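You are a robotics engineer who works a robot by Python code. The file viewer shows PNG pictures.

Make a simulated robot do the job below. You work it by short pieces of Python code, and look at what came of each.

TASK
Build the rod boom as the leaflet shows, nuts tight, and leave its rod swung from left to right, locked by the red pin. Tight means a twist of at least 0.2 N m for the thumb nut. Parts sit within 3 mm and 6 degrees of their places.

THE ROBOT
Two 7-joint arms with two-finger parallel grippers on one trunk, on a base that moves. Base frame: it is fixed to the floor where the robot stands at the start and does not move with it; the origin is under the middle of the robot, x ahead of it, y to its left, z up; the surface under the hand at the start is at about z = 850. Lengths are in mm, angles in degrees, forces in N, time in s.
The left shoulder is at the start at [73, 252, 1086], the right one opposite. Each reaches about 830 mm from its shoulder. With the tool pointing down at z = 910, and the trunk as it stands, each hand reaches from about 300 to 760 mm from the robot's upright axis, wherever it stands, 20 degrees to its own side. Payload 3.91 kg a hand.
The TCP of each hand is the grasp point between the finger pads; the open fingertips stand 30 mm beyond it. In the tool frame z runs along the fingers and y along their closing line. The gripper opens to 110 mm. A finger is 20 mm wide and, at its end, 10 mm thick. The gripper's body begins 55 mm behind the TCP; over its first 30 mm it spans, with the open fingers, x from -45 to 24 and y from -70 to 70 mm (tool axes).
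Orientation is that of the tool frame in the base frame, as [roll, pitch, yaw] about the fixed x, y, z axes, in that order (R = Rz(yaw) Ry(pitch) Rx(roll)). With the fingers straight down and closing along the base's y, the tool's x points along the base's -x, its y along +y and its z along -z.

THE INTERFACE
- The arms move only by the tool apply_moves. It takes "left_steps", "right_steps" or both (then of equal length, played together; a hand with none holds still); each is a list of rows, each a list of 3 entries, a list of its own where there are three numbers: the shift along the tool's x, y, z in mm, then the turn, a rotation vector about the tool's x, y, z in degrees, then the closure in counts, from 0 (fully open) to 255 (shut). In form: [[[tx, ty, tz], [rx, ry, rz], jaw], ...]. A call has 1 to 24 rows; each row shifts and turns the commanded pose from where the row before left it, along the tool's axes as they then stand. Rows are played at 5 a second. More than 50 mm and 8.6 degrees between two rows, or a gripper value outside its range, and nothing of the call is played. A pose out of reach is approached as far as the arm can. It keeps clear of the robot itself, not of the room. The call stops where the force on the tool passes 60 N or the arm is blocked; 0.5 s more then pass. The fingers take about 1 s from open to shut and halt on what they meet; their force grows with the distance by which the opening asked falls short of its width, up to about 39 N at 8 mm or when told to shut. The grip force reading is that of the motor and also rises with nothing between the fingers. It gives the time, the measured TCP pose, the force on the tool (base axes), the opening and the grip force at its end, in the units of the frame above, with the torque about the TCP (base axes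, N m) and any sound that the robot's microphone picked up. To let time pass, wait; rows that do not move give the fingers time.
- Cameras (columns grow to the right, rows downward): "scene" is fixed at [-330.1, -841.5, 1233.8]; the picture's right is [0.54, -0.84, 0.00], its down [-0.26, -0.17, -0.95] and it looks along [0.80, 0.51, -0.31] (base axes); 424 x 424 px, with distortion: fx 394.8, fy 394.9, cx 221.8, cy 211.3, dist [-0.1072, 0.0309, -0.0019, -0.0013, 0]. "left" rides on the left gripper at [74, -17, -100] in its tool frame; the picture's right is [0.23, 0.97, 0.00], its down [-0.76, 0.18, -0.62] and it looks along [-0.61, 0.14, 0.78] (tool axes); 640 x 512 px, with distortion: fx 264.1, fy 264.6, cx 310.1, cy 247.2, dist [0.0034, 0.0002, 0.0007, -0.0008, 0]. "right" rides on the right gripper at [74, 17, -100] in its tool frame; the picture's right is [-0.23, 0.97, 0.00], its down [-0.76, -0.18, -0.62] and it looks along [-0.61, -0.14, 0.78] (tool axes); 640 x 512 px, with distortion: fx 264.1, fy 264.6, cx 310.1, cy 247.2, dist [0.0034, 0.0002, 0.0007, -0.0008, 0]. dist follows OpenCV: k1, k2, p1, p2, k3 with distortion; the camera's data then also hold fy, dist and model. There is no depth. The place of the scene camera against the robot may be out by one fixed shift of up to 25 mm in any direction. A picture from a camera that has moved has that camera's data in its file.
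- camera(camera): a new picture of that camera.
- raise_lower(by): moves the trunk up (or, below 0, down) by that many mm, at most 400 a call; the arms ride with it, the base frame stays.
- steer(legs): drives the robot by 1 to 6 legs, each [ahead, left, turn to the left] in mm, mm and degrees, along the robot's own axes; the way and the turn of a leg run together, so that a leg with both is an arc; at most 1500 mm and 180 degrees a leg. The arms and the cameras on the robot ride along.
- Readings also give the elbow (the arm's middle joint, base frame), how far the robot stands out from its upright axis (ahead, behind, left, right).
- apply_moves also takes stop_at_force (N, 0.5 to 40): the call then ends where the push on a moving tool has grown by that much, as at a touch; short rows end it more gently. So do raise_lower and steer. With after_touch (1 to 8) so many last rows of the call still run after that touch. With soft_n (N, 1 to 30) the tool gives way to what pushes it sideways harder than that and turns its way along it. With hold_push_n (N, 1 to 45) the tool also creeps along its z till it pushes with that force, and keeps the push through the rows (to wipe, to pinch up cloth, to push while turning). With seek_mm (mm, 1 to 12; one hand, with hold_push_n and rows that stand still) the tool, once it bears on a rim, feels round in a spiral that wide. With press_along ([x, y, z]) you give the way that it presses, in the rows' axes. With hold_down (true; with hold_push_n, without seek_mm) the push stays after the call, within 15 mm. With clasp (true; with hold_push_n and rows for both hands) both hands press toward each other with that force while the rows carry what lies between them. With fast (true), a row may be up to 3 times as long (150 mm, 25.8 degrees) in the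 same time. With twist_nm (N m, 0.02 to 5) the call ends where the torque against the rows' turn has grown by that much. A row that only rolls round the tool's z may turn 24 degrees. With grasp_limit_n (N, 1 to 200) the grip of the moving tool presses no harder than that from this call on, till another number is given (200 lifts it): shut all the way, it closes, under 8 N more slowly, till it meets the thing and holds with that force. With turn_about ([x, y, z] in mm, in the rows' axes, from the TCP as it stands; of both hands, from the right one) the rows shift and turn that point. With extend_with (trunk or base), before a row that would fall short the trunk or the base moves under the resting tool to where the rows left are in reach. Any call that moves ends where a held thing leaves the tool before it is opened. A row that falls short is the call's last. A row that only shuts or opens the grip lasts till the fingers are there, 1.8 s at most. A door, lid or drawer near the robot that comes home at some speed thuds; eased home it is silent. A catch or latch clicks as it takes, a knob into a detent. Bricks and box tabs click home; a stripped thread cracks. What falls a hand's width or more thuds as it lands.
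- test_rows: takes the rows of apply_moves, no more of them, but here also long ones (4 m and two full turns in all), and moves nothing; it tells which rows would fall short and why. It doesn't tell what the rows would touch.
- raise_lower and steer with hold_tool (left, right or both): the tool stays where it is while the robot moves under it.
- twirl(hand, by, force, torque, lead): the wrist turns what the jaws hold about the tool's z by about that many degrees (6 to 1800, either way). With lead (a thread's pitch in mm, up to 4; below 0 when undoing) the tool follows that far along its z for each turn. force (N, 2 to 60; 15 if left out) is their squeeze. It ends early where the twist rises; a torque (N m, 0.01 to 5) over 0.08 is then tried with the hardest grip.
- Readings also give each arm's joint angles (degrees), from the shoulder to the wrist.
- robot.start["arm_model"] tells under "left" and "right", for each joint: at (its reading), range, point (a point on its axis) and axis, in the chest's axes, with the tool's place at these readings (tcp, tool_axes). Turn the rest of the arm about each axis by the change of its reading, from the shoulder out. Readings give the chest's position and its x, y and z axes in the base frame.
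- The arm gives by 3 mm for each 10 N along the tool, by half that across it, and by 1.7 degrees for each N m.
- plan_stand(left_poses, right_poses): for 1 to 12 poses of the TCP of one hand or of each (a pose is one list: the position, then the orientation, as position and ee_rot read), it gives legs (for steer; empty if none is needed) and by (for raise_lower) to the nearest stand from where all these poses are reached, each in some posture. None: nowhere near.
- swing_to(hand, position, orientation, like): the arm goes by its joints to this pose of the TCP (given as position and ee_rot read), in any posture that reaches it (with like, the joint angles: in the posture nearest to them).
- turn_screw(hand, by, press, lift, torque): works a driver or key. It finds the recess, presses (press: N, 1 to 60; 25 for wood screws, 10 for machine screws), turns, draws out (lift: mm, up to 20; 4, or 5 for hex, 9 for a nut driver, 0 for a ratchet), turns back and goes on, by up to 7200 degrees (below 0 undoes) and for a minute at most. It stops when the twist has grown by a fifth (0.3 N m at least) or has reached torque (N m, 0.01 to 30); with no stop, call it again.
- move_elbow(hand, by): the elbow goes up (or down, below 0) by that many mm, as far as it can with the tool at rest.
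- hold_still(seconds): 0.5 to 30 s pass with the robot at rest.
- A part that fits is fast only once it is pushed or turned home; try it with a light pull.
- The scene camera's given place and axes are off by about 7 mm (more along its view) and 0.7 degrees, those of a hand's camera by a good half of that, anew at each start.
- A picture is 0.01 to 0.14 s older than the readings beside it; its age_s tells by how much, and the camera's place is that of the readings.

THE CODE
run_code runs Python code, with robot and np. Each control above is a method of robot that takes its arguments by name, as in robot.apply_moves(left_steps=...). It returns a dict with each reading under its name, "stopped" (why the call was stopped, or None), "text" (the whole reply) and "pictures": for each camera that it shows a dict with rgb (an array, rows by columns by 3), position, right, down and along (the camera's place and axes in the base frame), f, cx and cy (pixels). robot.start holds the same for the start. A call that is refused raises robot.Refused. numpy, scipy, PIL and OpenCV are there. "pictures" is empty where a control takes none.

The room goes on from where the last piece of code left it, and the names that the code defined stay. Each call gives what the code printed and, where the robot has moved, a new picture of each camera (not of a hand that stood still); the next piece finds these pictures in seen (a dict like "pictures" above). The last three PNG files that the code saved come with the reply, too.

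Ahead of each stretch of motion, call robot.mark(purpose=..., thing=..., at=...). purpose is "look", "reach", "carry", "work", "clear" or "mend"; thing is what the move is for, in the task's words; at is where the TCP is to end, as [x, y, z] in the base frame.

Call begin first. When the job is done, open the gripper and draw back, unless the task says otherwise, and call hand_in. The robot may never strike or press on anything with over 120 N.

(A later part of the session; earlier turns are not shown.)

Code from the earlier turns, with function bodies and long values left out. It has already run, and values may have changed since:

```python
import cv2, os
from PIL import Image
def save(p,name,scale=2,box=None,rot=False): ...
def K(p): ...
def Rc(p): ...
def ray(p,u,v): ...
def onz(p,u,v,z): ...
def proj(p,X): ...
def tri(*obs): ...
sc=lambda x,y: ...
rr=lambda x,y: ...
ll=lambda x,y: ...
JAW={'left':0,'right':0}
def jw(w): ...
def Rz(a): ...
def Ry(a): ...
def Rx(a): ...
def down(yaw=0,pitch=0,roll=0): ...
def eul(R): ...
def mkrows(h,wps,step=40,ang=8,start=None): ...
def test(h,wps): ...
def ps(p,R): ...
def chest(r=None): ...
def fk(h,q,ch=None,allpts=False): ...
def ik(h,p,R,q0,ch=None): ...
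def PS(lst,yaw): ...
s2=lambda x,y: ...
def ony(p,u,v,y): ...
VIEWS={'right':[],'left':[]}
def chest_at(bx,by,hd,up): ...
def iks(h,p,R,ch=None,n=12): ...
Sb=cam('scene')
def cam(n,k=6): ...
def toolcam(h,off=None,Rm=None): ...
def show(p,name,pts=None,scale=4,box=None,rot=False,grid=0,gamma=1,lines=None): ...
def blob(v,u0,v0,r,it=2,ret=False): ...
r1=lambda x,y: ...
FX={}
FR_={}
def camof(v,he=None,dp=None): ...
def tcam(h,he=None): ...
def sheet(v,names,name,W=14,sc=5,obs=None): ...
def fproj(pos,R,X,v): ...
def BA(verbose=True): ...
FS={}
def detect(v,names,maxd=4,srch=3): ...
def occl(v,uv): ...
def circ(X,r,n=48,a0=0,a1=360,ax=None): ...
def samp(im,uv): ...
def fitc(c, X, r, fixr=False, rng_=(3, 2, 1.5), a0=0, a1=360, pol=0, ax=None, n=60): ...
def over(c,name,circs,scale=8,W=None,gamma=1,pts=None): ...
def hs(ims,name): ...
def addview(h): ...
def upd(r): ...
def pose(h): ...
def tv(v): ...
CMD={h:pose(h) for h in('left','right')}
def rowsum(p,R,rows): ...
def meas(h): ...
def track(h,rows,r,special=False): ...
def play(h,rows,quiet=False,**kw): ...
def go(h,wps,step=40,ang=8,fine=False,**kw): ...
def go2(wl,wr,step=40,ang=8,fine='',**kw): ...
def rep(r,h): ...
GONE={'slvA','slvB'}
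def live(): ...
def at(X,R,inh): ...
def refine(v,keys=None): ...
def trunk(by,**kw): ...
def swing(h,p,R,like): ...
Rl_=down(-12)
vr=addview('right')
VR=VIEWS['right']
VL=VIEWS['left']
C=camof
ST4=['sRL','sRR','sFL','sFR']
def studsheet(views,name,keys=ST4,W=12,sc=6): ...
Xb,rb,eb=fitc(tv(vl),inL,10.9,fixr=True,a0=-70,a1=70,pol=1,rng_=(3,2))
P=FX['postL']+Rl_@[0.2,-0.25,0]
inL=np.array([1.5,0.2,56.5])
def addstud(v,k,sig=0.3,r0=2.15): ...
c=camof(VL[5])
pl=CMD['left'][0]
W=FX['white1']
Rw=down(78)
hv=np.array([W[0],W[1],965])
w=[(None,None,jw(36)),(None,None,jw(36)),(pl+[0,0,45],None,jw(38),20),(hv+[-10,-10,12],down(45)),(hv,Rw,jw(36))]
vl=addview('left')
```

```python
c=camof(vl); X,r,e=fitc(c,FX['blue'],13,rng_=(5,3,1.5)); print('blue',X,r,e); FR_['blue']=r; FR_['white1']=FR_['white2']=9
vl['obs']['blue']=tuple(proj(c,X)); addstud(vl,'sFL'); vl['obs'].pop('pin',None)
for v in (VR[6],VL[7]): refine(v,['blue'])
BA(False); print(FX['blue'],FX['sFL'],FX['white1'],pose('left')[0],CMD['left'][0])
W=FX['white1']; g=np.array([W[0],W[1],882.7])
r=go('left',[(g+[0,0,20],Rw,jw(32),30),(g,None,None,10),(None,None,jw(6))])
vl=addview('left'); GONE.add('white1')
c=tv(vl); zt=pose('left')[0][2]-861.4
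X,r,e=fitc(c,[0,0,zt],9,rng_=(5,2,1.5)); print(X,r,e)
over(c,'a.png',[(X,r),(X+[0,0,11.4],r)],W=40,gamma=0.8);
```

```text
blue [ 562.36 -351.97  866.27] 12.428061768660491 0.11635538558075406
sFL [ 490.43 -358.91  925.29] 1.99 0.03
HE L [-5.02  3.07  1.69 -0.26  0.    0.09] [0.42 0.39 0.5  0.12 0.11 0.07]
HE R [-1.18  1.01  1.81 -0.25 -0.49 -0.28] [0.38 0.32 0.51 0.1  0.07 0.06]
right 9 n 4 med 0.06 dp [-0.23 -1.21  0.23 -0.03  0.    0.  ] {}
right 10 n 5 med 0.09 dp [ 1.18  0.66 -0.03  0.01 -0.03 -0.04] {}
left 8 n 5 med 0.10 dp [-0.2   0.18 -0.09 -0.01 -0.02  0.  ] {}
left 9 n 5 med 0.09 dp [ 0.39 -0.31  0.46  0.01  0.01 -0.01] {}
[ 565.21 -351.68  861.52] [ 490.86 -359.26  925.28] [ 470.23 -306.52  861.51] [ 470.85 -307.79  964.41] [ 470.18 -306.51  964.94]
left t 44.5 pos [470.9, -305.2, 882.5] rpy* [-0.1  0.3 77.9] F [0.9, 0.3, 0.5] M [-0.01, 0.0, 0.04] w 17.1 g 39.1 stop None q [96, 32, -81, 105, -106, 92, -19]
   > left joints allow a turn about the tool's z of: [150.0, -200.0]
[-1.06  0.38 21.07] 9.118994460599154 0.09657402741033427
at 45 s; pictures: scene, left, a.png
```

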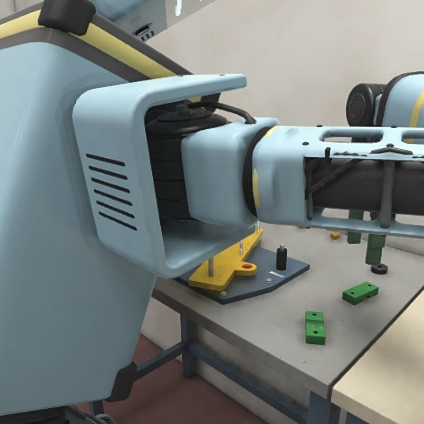

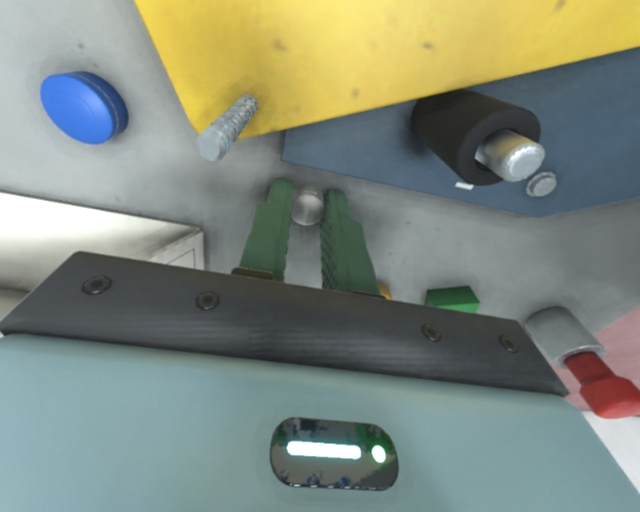

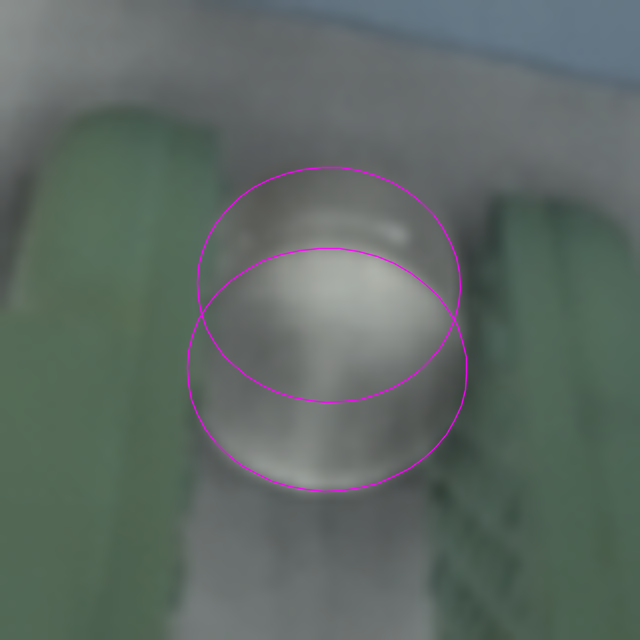

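```python
vl['obs']={}; refine(vl,['postL','blue']); addstud(vl,'sFL'); BA(False)
zt=pose('left')[0][2]-FX['white1'][2]; X,r,e=fitc(tv(vl),[-1,0.3,zt],9,rng_=(2,1.5)); print(X,r)
inC=X+[0,0,11.5]
Rp=down(5); hv=at(FX['postR']+[0,0,9],Rp,inC); pl=CMD['left'][0]
w=[(pl+[0,0,40],None,None,20),(pl+[-3,-5,90],None,None,30),(hv+[8,20,22],Rp),(hv,None,None,12)]
test('left',w+[(hv-[0,0,25],None)])
robot.mark(purpose='carry',thing='white cap',at=list(hv))
r=go('left',w)
vl=addview('left'); vl['obs']=detect(vl,[k for k in live() if k not in ST4+['postR']]); refine(vl); addstud(vl,'sRR'); sheet(vl,FX,'a.png',W=20,sc=3);
```

```text
sFL [ 490.54 -359.31  925.28] 2.33 0.0
HE L [-5.04  3.12  1.63 -0.23 -0.01  0.08] [0.4  0.38 0.49 0.12 0.1  0.07]
HE R [-1.2   1.01  1.78 -0.24 -0.49 -0.29] [0.38 0.32 0.51 0.1  0.07 0.06]
right 9 n 4 med 0.06 dp [-0.24 -1.19  0.24 -0.03  0.    0.  ] {}
right 10 n 5 med 0.09 dp [ 1.17  0.66 -0.03  0.01 -0.03 -0.04] {}
left 9 n 5 med 0.16 dp [ 0.34 -0.27  0.57  0.03  0.03 -0.  ] {}
left 10 n 3 med 0.07 dp [ 0.12 -0.18 -0.25 -0.02 -0.03 -0.02] {'blue': 3.7}
[-0.76  0.32 20.58] 9.085283700751045
every row is in reach
left t 48.4 pos [378.5, -531.1, 955.3] rpy* [-0.1 -0.3  4.8] F [-0.6, -0.7, -0.5] M [-0.01, 0.0, 0.02] w 17.0 g 39.2 stop None q [107, -6, -84, 83, -99, 96, -75]
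   > left joints allow a turn about the tool's z of: [90.0, -250.0]
sRR [ 356.2  -445.92  925.57] 2.63 0.09
at 48 s; pictures: scene, left, a.png
```

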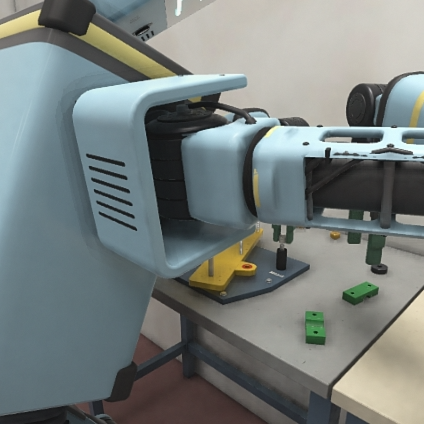

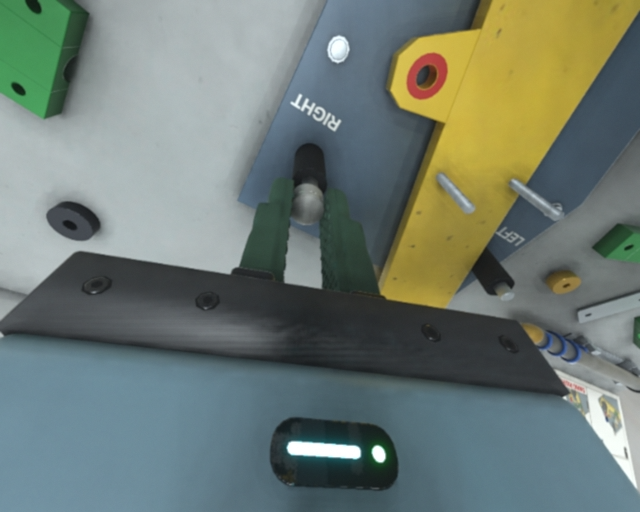

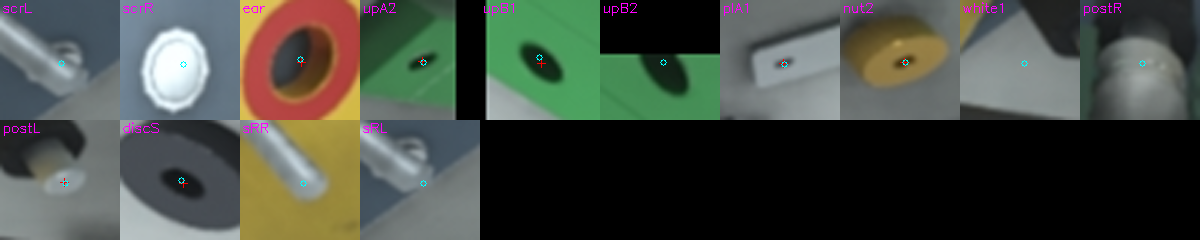

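```python
VL[10]['obs'].pop('blue'); vl['obs'].pop('ear',None); BA(False)
c=camof(vl); print(vl['obs'].keys())
print('ear',FX['ear'],fitc(c,FX['ear'],5.8,rng_=(2,1.5)),fitc(c,FX['ear'],11,rng_=(2,1.5)))
for v in VR[4:10]: print(fitc(camof(v),FX['ear'],11,rng_=(2,1.5)))
P=FX['postR']; print('post in tool',c['TR'].T@(P-c['Tp']),P,inC)
X,r,e=fitc(tv(vl),inC-[0,0,11.5],9,rng_=(2,1.5)); print(X,r)
a=over(c,None,[(P,5),([P[0],P[1],862],11),([P[0],P[1],905],11)],gamma=0.6,W=40)
b=over(c,None,[(FX['sRR'],2.2),(FX['sRR']-[0,0,43.5],3),(FX['sRL'],2.2),(FX['sRL']-[0,0,43.5],3)],scale=6)
hs([a,b],'a.png')
```

```text
HE L [-4.88  3.1   1.69 -0.29 -0.02  0.11] [0.38 0.35 0.47 0.11 0.09 0.06]
HE R [-1.19  1.02  1.84 -0.26 -0.48 -0.3 ] [0.38 0.32 0.5  0.09 0.07 0.06]
right 9 n 4 med 0.06 dp [-0.16 -1.17  0.25 -0.03  0.    0.  ] {}
right 10 n 5 med 0.09 dp [ 1.3   0.72  0.01  0.02 -0.03 -0.04] {}
left 10 n 2 med 0.02 dp [ 0.02 -0.05 -0.45  0.   -0.    0.  ] {}
left 11 n 6 med 0.07 dp [-0.51 -0.12  0.09  0.02 -0.   -0.05] {}
dict_keys(['upA2', 'upB1', 'plA1', 'nut2', 'postL', 'discS'])
ear [ 309.52 -485.67  881.69] (array([ 309.37, -484.95,  881.69]), np.float64(5.441382487087033), 0.06747982851044472) (array([ 309.44, -484.76,  881.69]), np.float64(10.83717125820941), 0.048689220560182246)
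(array([ 309.76, -485.34,  881.69]), np.float64(10.809377722126094), 0.012354851854373131)
(array([ 309.59, -485.55,  881.69]), np.float64(11.084228376785134), 0.305958914719624)
(array([ 309.58, -485.65,  881.69]), np.float64(10.839768254250247), 0.02812487149632612)
(array([ 309.57, -485.78,  881.69]), np.float64(10.855950506500662), 0.039291419691749305)
(array([ 309.21, -485.65,  881.69]), np.float64(10.898690195043502), 0.04581359654218213)
(array([ 309.61, -485.55,  881.69]), np.float64(10.797832395435634), 0.01556582066969816)
post in tool [-0.74  1.26 40.8 ] [ 379.82 -530.52  915.41] [-0.76  0.32 32.08]
[-0.76  0.07 20.58] 9.107461589183226
at 48 s; pictures: a.png
```

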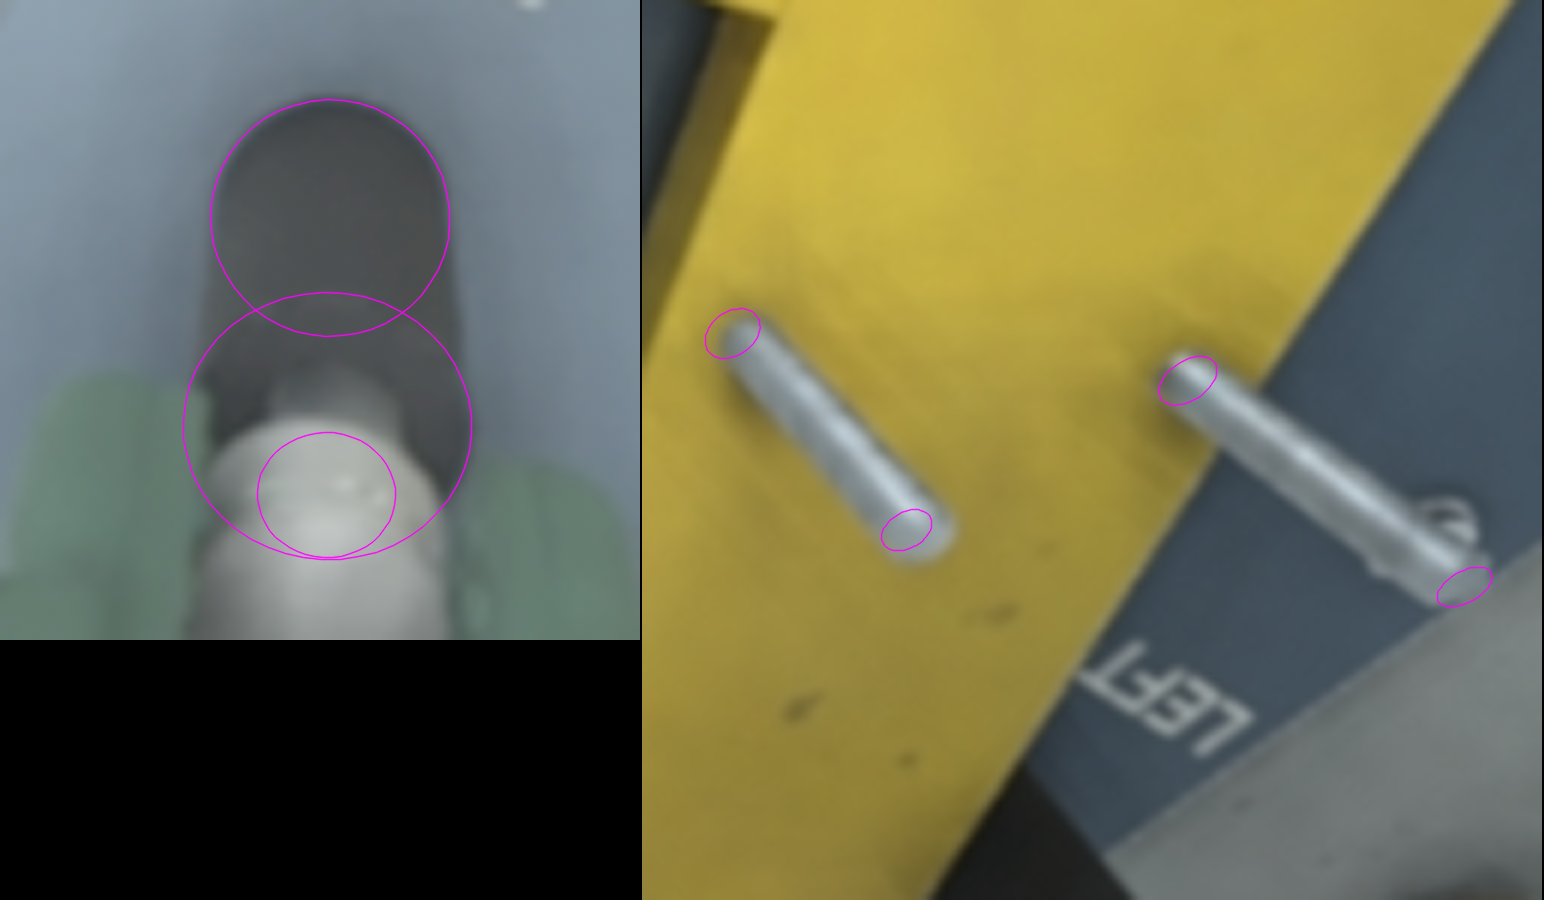

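```python
def addear(v):
    c=camof(v); X,r,e=fitc(c,FX['ear'],10.85,rng_=(2.5,1.5))
    if e<0.15: v['obs']['ear']=(*proj(c,X),0.2)
    return X,r,e
for v in VR[4:10]+[vl]: addear(v)
BA(False); c=camof(vl); P=FX['postR']; print('post in tool',c['TR'].T@(P-c['Tp']))
inC=np.array([-0.76,0.05,32.1])
robot.mark(purpose='work',thing='white cap',at=list(at(P-[0,0,9],Rp,inC)))
r=go('left',[(at(P+[0,0,3],Rp,inC),Rp,None,3),(at(P-[0,0,12],Rp,inC),None,None,2)],fine=True,stop_at_force=6)
print('cap bottom z',r['left_position'][2]-32.1)
```

```text
HE L [-4.81  2.94  1.82 -0.34  0.01  0.12] [0.37 0.33 0.46 0.1  0.09 0.06]
HE R [-1.15  1.11  1.73 -0.27 -0.49 -0.29] [0.37 0.31 0.48 0.09 0.06 0.06]
right 9 n 4 med 0.05 dp [-0.17 -1.12  0.29 -0.03  0.    0.01] {}
right 10 n 5 med 0.09 dp [ 1.25  0.75  0.07  0.02 -0.03 -0.04] {}
left 10 n 2 med 0.02 dp [ 0.05 -0.04 -0.58  0.   -0.    0.01] {}
left 11 n 7 med 0.08 dp [-0.48 -0.56 -0.03  0.03 -0.01 -0.04] {}
post in tool [-0.79  1.77 40.46]
left t 50.9 pos [378.8, -529.6, 940.9] rpy* [0.2 0.3 4.8] F [-0.1, 0.0, 0.9] M [0.01, -0.02, 0.01] w 17.0 g 39.0 stop stopped in row 10 (left hand): the force on the tool changed by as much as was asked; the commanded pose now lies on the row's line, as far along as the tool got q [106, -6, -84, 82, -100, 95, -76]
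   > left joints allow a turn about the tool's z of: [90.0, -250.0]
   > stopped in row 10 (left hand): the force on the tool changed by as much as was asked; the commanded pose now lies on the row's line, as far along as the tool got
cap bottom z 908.8
at 51 s; pictures: scene, left
```

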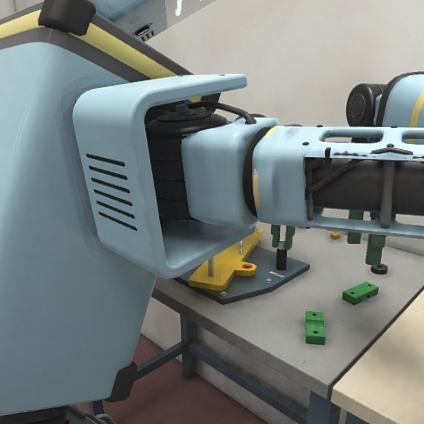

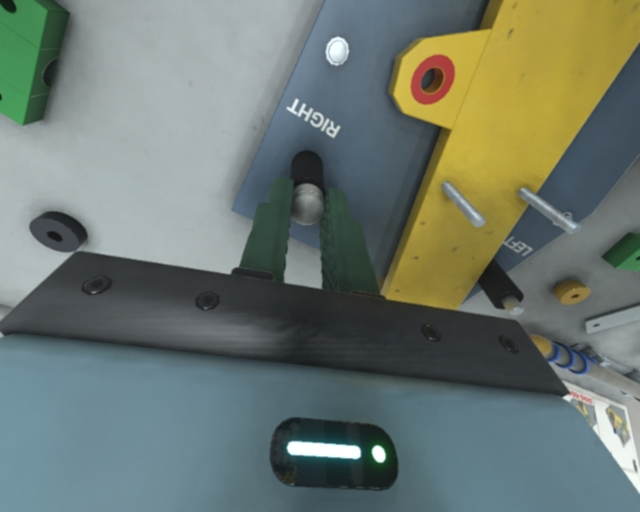

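```python
def rowsz(h,dz,n): return [[[0,0,dz/n],[0,0,0],int(JAW[h])] for i in range(n)]
r=play('left',rowsz('left',12,8),stop_at_force=25)
print('cap bottom z',r['left_position'][2]-32.1)
v=cam('left'); v['hand']='left'
X,r_,e=fitc(tv(v),inC-[0,0,11.5],9,rng_=(2,1.5)); print(X,r_)
over(tv(v),'a.png',[(X,r_)],W=40,gamma=0.7);
```

```text
! off command by [ 0.47 -0.94 11.9 ]
left t 52.6 pos [379.2, -530.5, 940.8] rpy* [-0.   0.2  4.9] F [2.3, 2.8, 21.9] M [0.11, -0.05, -0.01] w 17.0 g 38.9 stop None q [105, -6, -85, 82, -100, 95, -76]
   > left joints allow a turn about the tool's z of: [90.0, -250.0]
   > heard: snap
cap bottom z 908.6999999999999
[-0.68 -0.03 20.6 ] 9.165885738465258
at 53 s; pictures: scene, a.png
```

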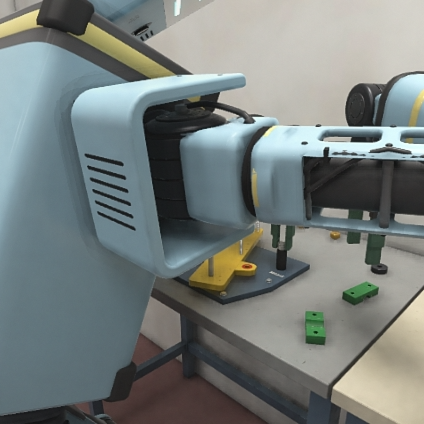

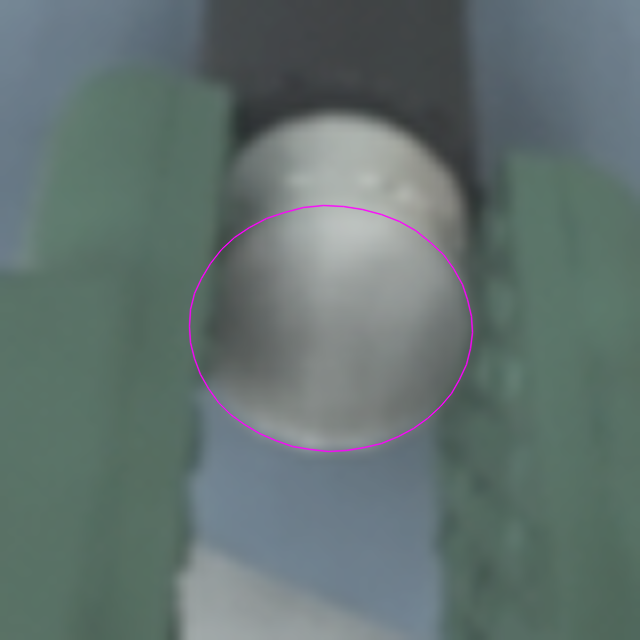

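```python
r=play('left',rowsz('left',-10,3))
if r['left_ft_force'][2]>-2: r=play('left',rowsz('left',-4,4)+rowsz('left',0,2))
```

```text
! off command by [  0.07  -0.1  -10.  ]
left t 53.4 pos [379.3, -530.6, 940.8] rpy* [-0.   0.2  4.8] F [1.1, 1.2, 1.6] M [-0.11, -0.06, 0.01] w 17.0 g 38.9 stop None q [106, -6, -85, 82, -100, 95, -76]
   > left joints allow a turn about the tool's z of: [90.0, -250.0]
left t 54.7 pos [377.9, -530.6, 943.6] rpy* [0.  0.3 4.9] F [-0.4, -0.2, -0.8] M [0.03, 0.02, -0.05] w 17.0 g 38.3 stop None q [106, -6, -84, 82, -99, 95, -76]
   > left joints allow a turn about the tool's z of: [90.0, -250.0]
   > heard: pop
at 55 s; pictures: scene, left
```

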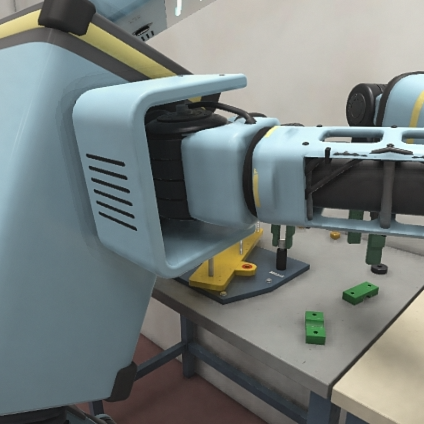

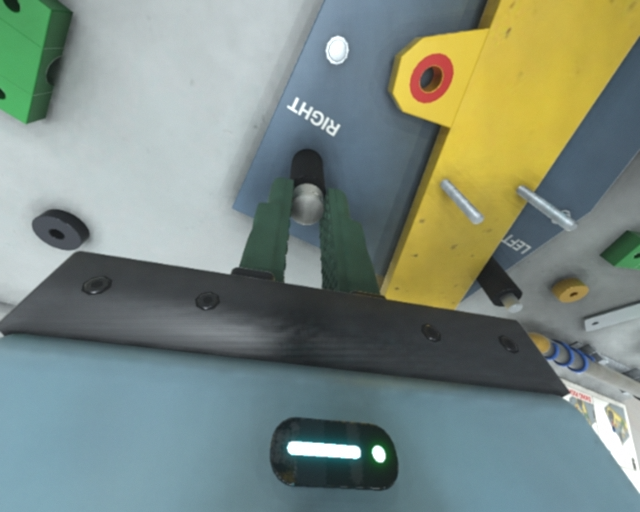

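```python
robot.mark(purpose='mend',thing='white cap',at=[379,-530.5,941])
r=play('left',rowsz('left',-8,2))
r=play('left',rowsz('left',6,2)+rowsz('left',10,6),stop_at_force=6)
```

```text
left t 55.6 pos [379.8, -529.6, 952.9] rpy* [0.  0.3 4.9] F [-1.3, -1.0, -0.6] M [-0.04, -0.01, 0.01] w 17.0 g 38.9 stop None q [106, -6, -84, 83, -99, 96, -75]
   > left joints allow a turn about the tool's z of: [90.0, -250.0]
left t 57.7 pos [379.2, -529.3, 941.7] rpy* [0.  0.3 4.9] F [1.3, 0.1, -0.1] M [-0.02, -0.03, -0.02] w 17.0 g 38.6 stop stopped in row 8 (left hand): the force on the tool changed by as much as was asked; the commanded pose now lies on the row's line, as far along as the tool got q [106, -6, -85, 82, -99, 95, -76]
   > left joints allow a turn about the tool's z of: [90.0, -250.0]
   > stopped in row 8 (left hand): the force on the tool changed by as much as was asked; the commanded pose now lies on the row's line, as far along as the tool got
at 58 s; pictures: scene
```

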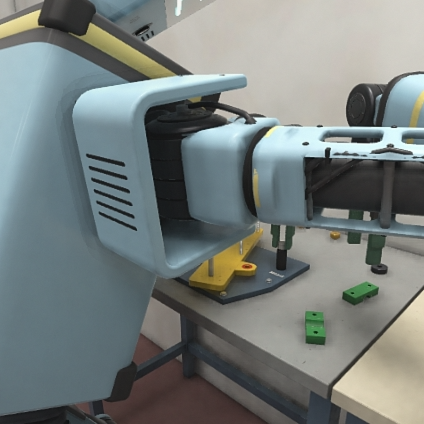

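```python
r=play('left',rowsz('left',7,4))
r=play('left',rowsz('left',9,4))
```

```text
! off command by [0.04 0.1  6.1 ]
left t 58.6 pos [379.2, -529.2, 940.8] rpy* [-0.1  0.1  4.9] F [0.2, 2.1, 16.6] M [-0.05, -0.06, -0.02] w 17.0 g 38.5 stop None q [106, -6, -85, 82, -100, 95, -76]
   > left joints allow a turn about the tool's z of: [90.0, -250.0]
   > heard: snap
   ! off command by [ 0.01 -0.68  6.3 ]
left t 59.7 pos [379.2, -529.9, 938.1] rpy* [-0.2  0.1  4.8] F [0.8, 3.4, 29.9] M [0.11, -0.01, -0.01] w 17.3 g 38.5 stop None q [105, -6, -85, 82, -100, 94, -76]
   > left joints allow a turn about the tool's z of: [90.0, -250.0]
at 60 s; pictures: scene, left
```

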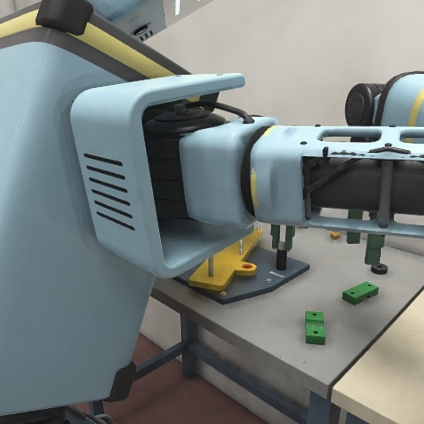

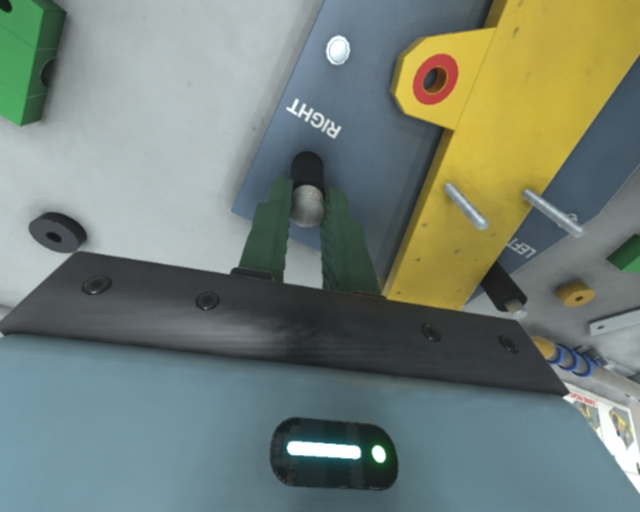

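```python
v=cam('left'); v['hand']='left'
for z in (20.6,18):
    X,r_,e=fitc(tv(v),[-0.7,0,z],9,rng_=(3,1.5)); print(X,r_,e)
over(tv(v),'a.png',[(X,r_)],W=40,gamma=0.7);
r=play('left',rowsz('left',-11,3)+rowsz('left',0,2))
r=play('left',rowsz('left',-1.2,2)+rowsz('left',0,3))
```

```text
[-2.    0.49 20.6 ] 9.001492597608582 0.17238583556954648
[-0.48  0.17 18.  ] 8.786164330568683 0.14055083488936598
   ! off command by [  0.08  -0.14 -11.1 ]
left t 60.8 pos [379.3, -530.0, 938.0] rpy* [0.  0.3 4.8] F [0.8, 0.4, 2.9] M [-0.03, -0.07, -0.02] w 16.6 g 38.5 stop None q [106, -6, -85, 82, -100, 95, -76]
   > left joints allow a turn about the tool's z of: [90.0, -250.0]
left t 61.9 pos [379.3, -530.0, 938.0] rpy* [0.  0.3 4.8] F [1.3, -0.2, 2.7] M [0.0, -0.09, -0.04] w 16.6 g 37.9 stop None q [106, -6, -85, 82, -100, 95, -76]
   > left joints allow a turn about the tool's z of: [90.0, -250.0]
at 62 s; pictures: scene, a.png
```

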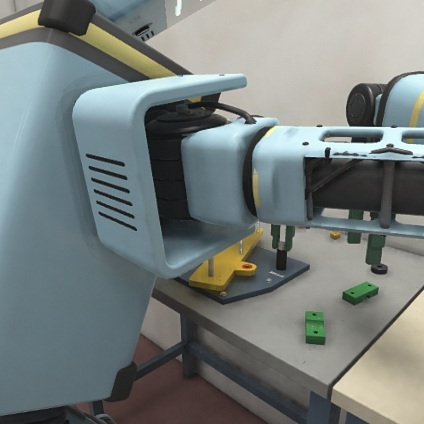

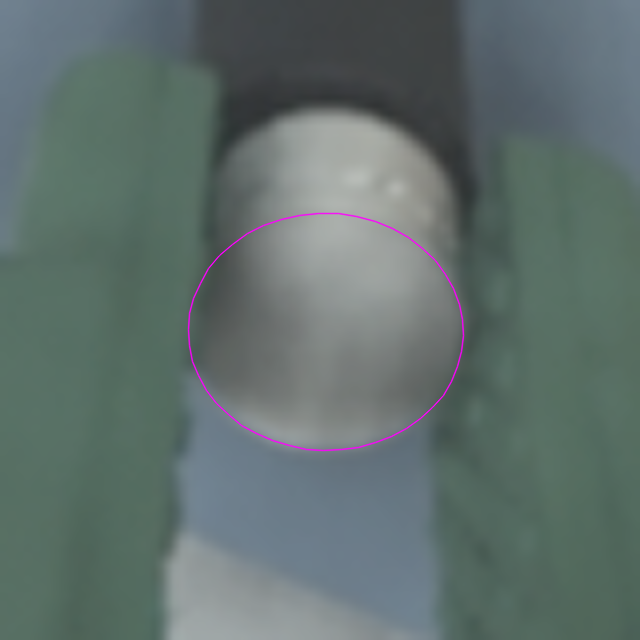

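```python
robot.mark(purpose='work',thing='white cap',at=[379,-530,939])
r=play('left',rowsz('left',-1.5,3)+rowsz('left',0,2))
if r['left_ft_force'][2]>-1.8 and 'pop' not in r['text']: r=play('left',rowsz('left',-0.9,2)+rowsz('left',0,2))
```

```text
left t 63.0 pos [379.3, -530.0, 938.0] rpy* [0.1 0.4 4.8] F [0.4, -0.5, -0.8] M [0.0, -0.04, -0.04] w 16.6 g 38.1 stop None q [106, -6, -85, 82, -100, 95, -76]
   > left joints allow a turn about the tool's z of: [90.0, -250.0]
left t 63.9 pos [379.3, -530.0, 938.0] rpy* [0.1 0.4 4.8] F [0.1, 0.9, -4.6] M [-0.03, -0.03, -0.02] w 16.6 g 38.4 stop None q [106, -6, -85, 82, -100, 95, -76]
   > left joints allow a turn about the tool's z of: [90.0, -250.0]
at 64 s; pictures: scene
```

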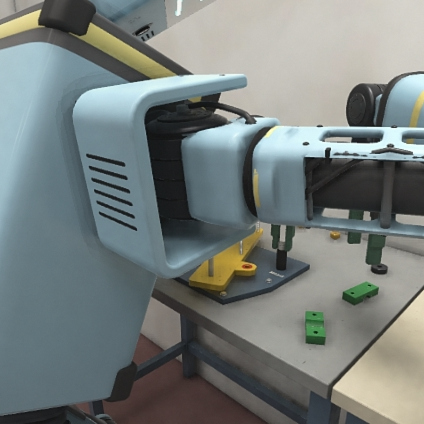

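```python
robot.mark(purpose='clear',thing='white cap',at=[420,-490,1000])
r=play('left',[[[0,0,0.8],[0,0,0],int(jw(24))],[[0,0,0],[0,0,0],int(jw(34))],[[0,0,0],[0,0,0],int(jw(34))]]+mkrows('left',[(meas('left')[0]+[0,0,40],None,jw(34),20),([440,-470,1005],down(0),jw(36))],start=meas('left')) if JAW.update(left=jw(34)) is None else None)
vl=addview('left'); vl['obs']=detect(vl,[k for k in live() if k not in ST4+['postR','ear']]); refine(vl)
Sn=cam('scene'); show(Sn,'a.png',None,4,(0,180,330,424),grid=20,gamma=0.7); show(Sb,'b.png',None,4,(0,180,120,424),grid=20,gamma=0.7); show(vl,'c.png',None,3,(0,0,640,300),rot=True);
```

```text
left t 67.0 pos [439.7, -471.1, 1005.4] rpy* [-0.  -0.4  0.2] F [0.0, -0.3, 0.9] M [0.01, 0.03, -0.02] w 35.9 g 0.0 stop None q [111, 4, -80, 86, -94, 100, -87]
   > left joints allow a turn about the tool's z of: [80.0, -260.0]
at 67 s; pictures: scene, left, a.png, b.png, c.png
```

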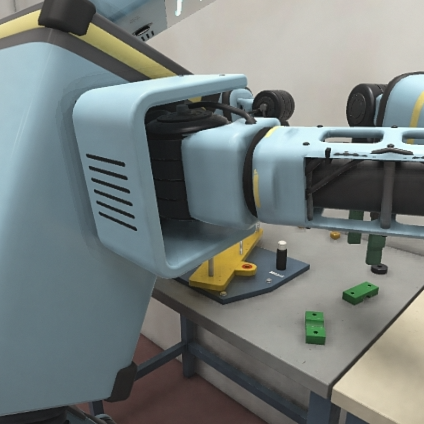

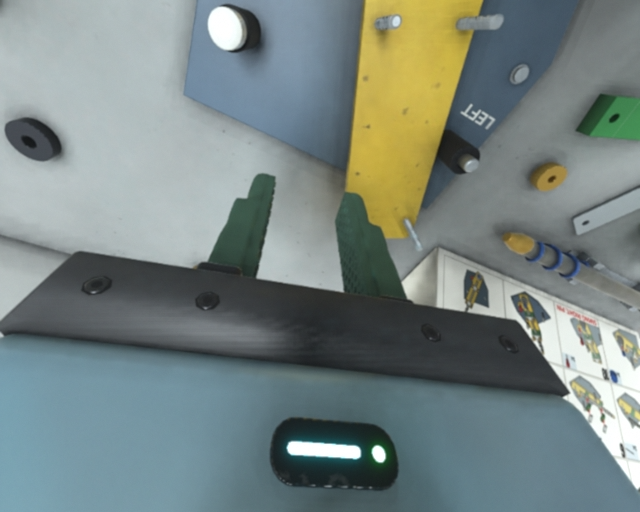

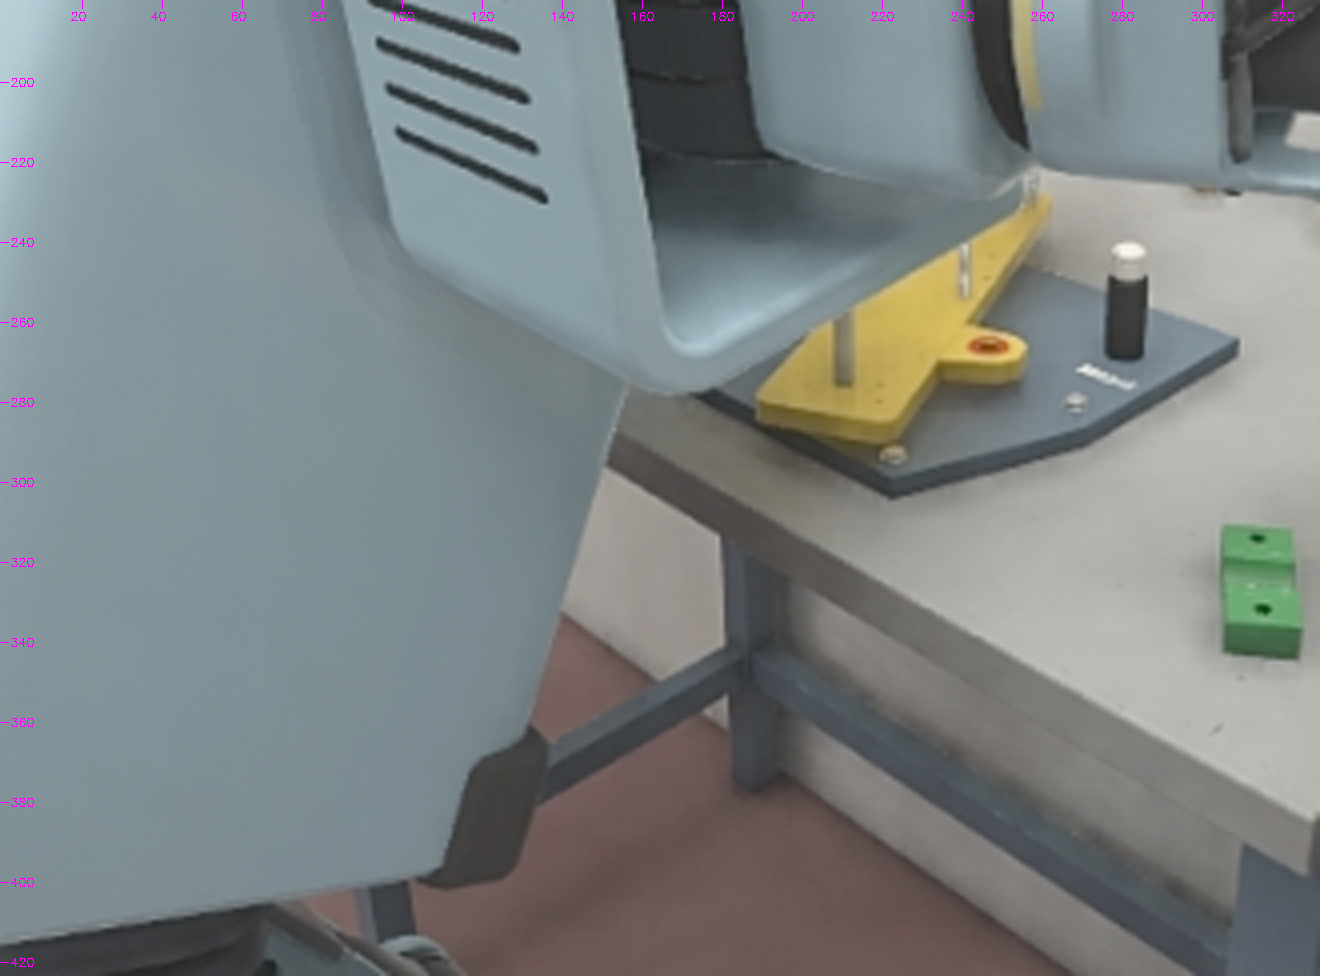

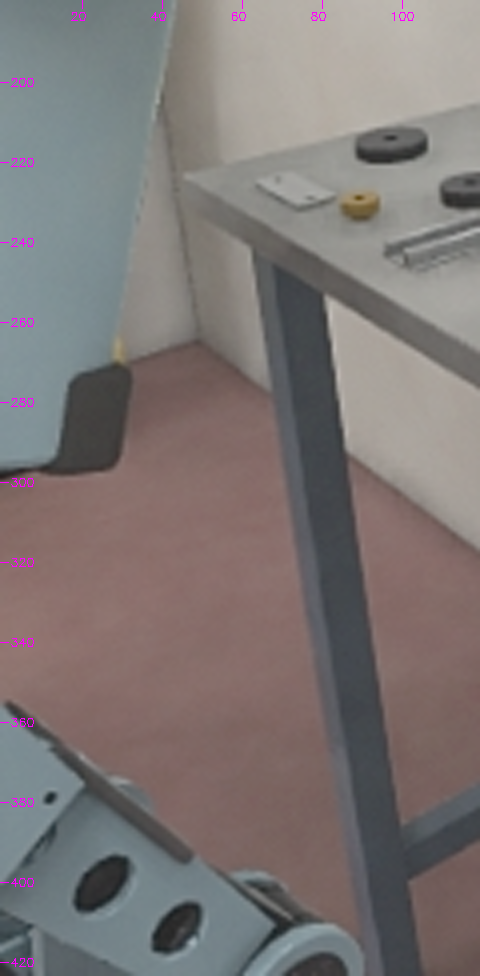

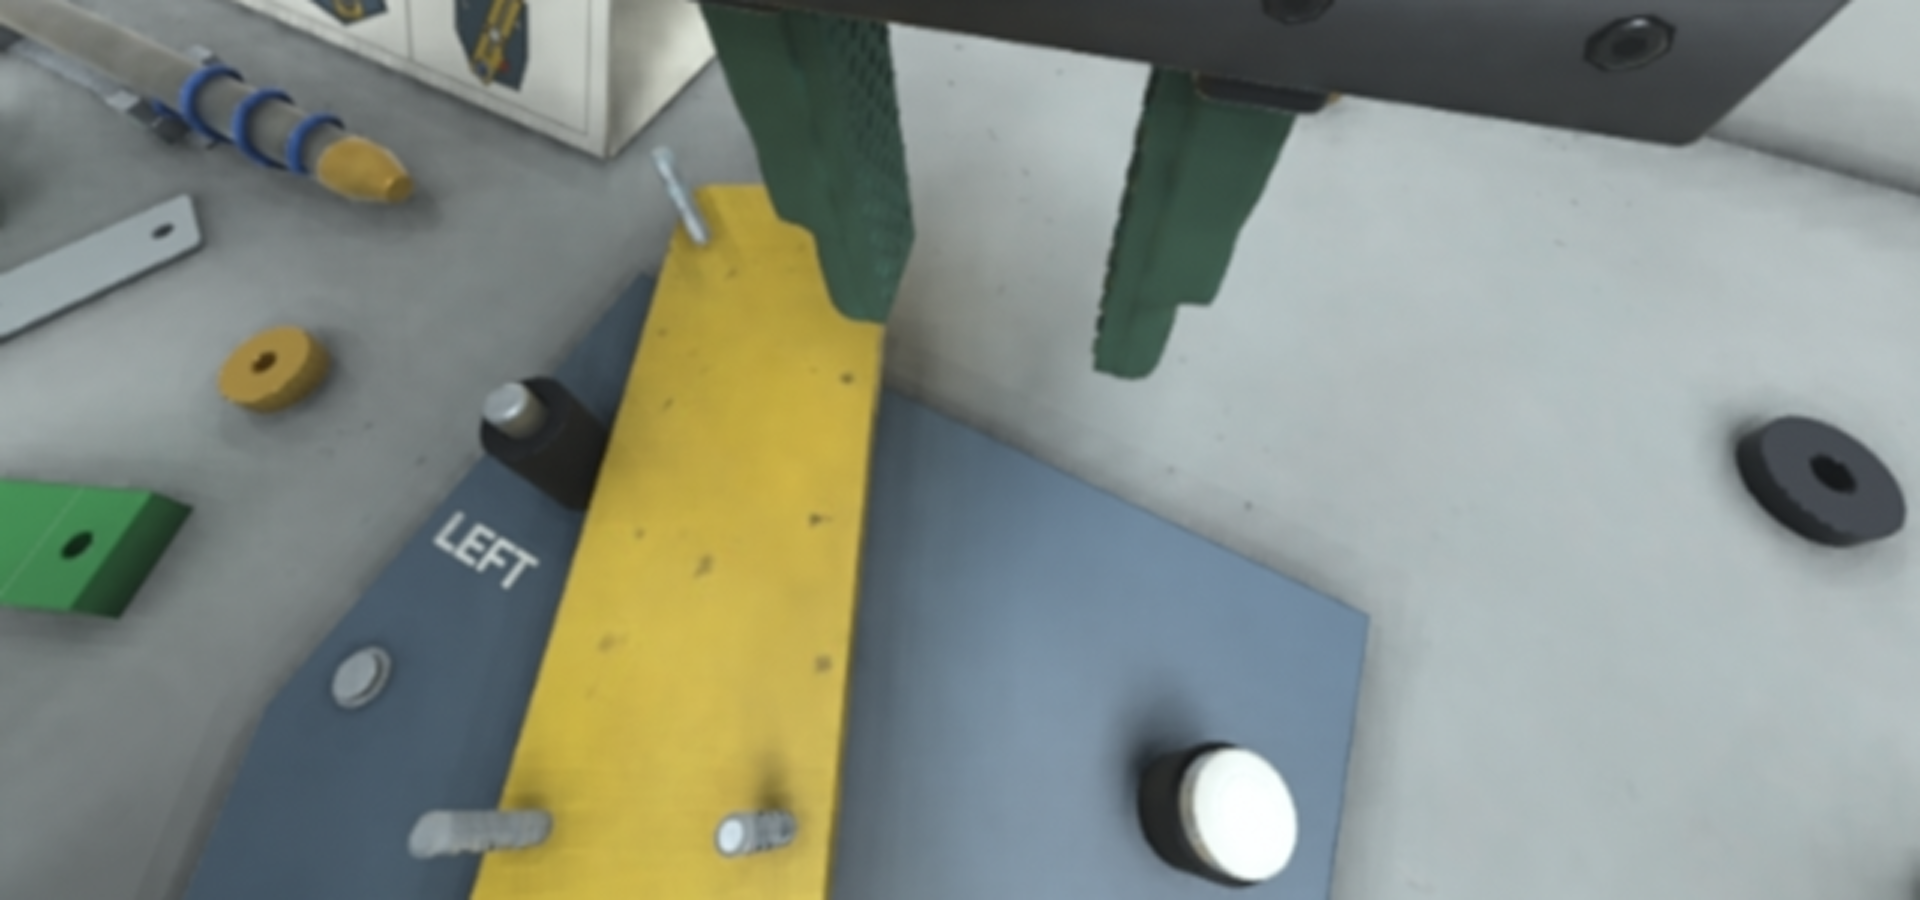

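```python
addstud(vl,'sRR'); BA(False)
TH=-12.0
def uv_(X): X=np.array(X,float); return Rz(-TH)@X
def xy_(U): return Rz(TH)@np.array(U,float)
def inchest(p,u,v,c,Cx):
    o,d=ray(p,u,v); return Cx.T@(o-c),Cx.T@d
c1_=np.array([28.9,-0.8,1199.1]);C1=Ry(20.7); c2_,C2=chest()
A=np.zeros((3,3));b=np.zeros(3)
for o,d in(inchest(Sb,32.5,273,c1_,C1),inchest(Sn,136.5,365,c2_,C2)):
    M=np.eye(3)-np.outer(d,d);A+=M;b+=M@o
Xc=np.linalg.solve(A,b); print('torso corner chest',Xc,'uv',uv_(c2_+C2@Xc))
o,d=inchest(Sn,155,278,c2_,C2); print('edge',o+d*(Xc[1]-o[1])/d[1])
print('white2',FX['white2'],FS['white2'],uv_(FX['white2']),'nut3',uv_(FX['nut3']),'nut4',uv_(FX['nut4']))
show(VR[1],'a.png',None,6,(120,190,370,310),grid=10,gamma=1.3); show(VL[2],'b.png',None,6,(40,140,280,290),grid=10,gamma=1.3)
show(VL[1],'c.png',None,2,(0,0,640,260),grid=20);
```

```text
sRR [ 357.94 -444.02  925.56] 2.94 0.07
HE L [-4.79  2.94  1.8  -0.33  0.01  0.1 ] [0.37 0.32 0.46 0.1  0.08 0.06]
HE R [-1.15  1.12  1.74 -0.28 -0.48 -0.3 ] [0.37 0.31 0.48 0.09 0.06 0.06]
right 9 n 4 med 0.06 dp [-0.1  -1.09  0.32 -0.03  0.    0.01] {}
right 10 n 5 med 0.09 dp [ 1.34  0.79  0.1   0.02 -0.03 -0.05] {}
left 11 n 7 med 0.11 dp [-0.32 -0.5   0.02  0.05 -0.02 -0.03] {}
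left 12 n 4 med 0.09 dp [-1.14 -0.66 -0.6  -0.04  0.02 -0.01] {}
torso corner chest [ 130.95 -157.12 -289.62] uv [  95.21 -478.48  848.43]
edge [ 118.7  -157.12 -156.67]
white2 [ 687.8  -372.13  862.65] [2.86 1.44 3.36] [ 750.14 -221.    862.65] nut3 [ 757.64 -312.39  859.29] nut4 [ 750.   -424.71  861.01]
at 67 s; pictures: a.png, b.png, c.png
```

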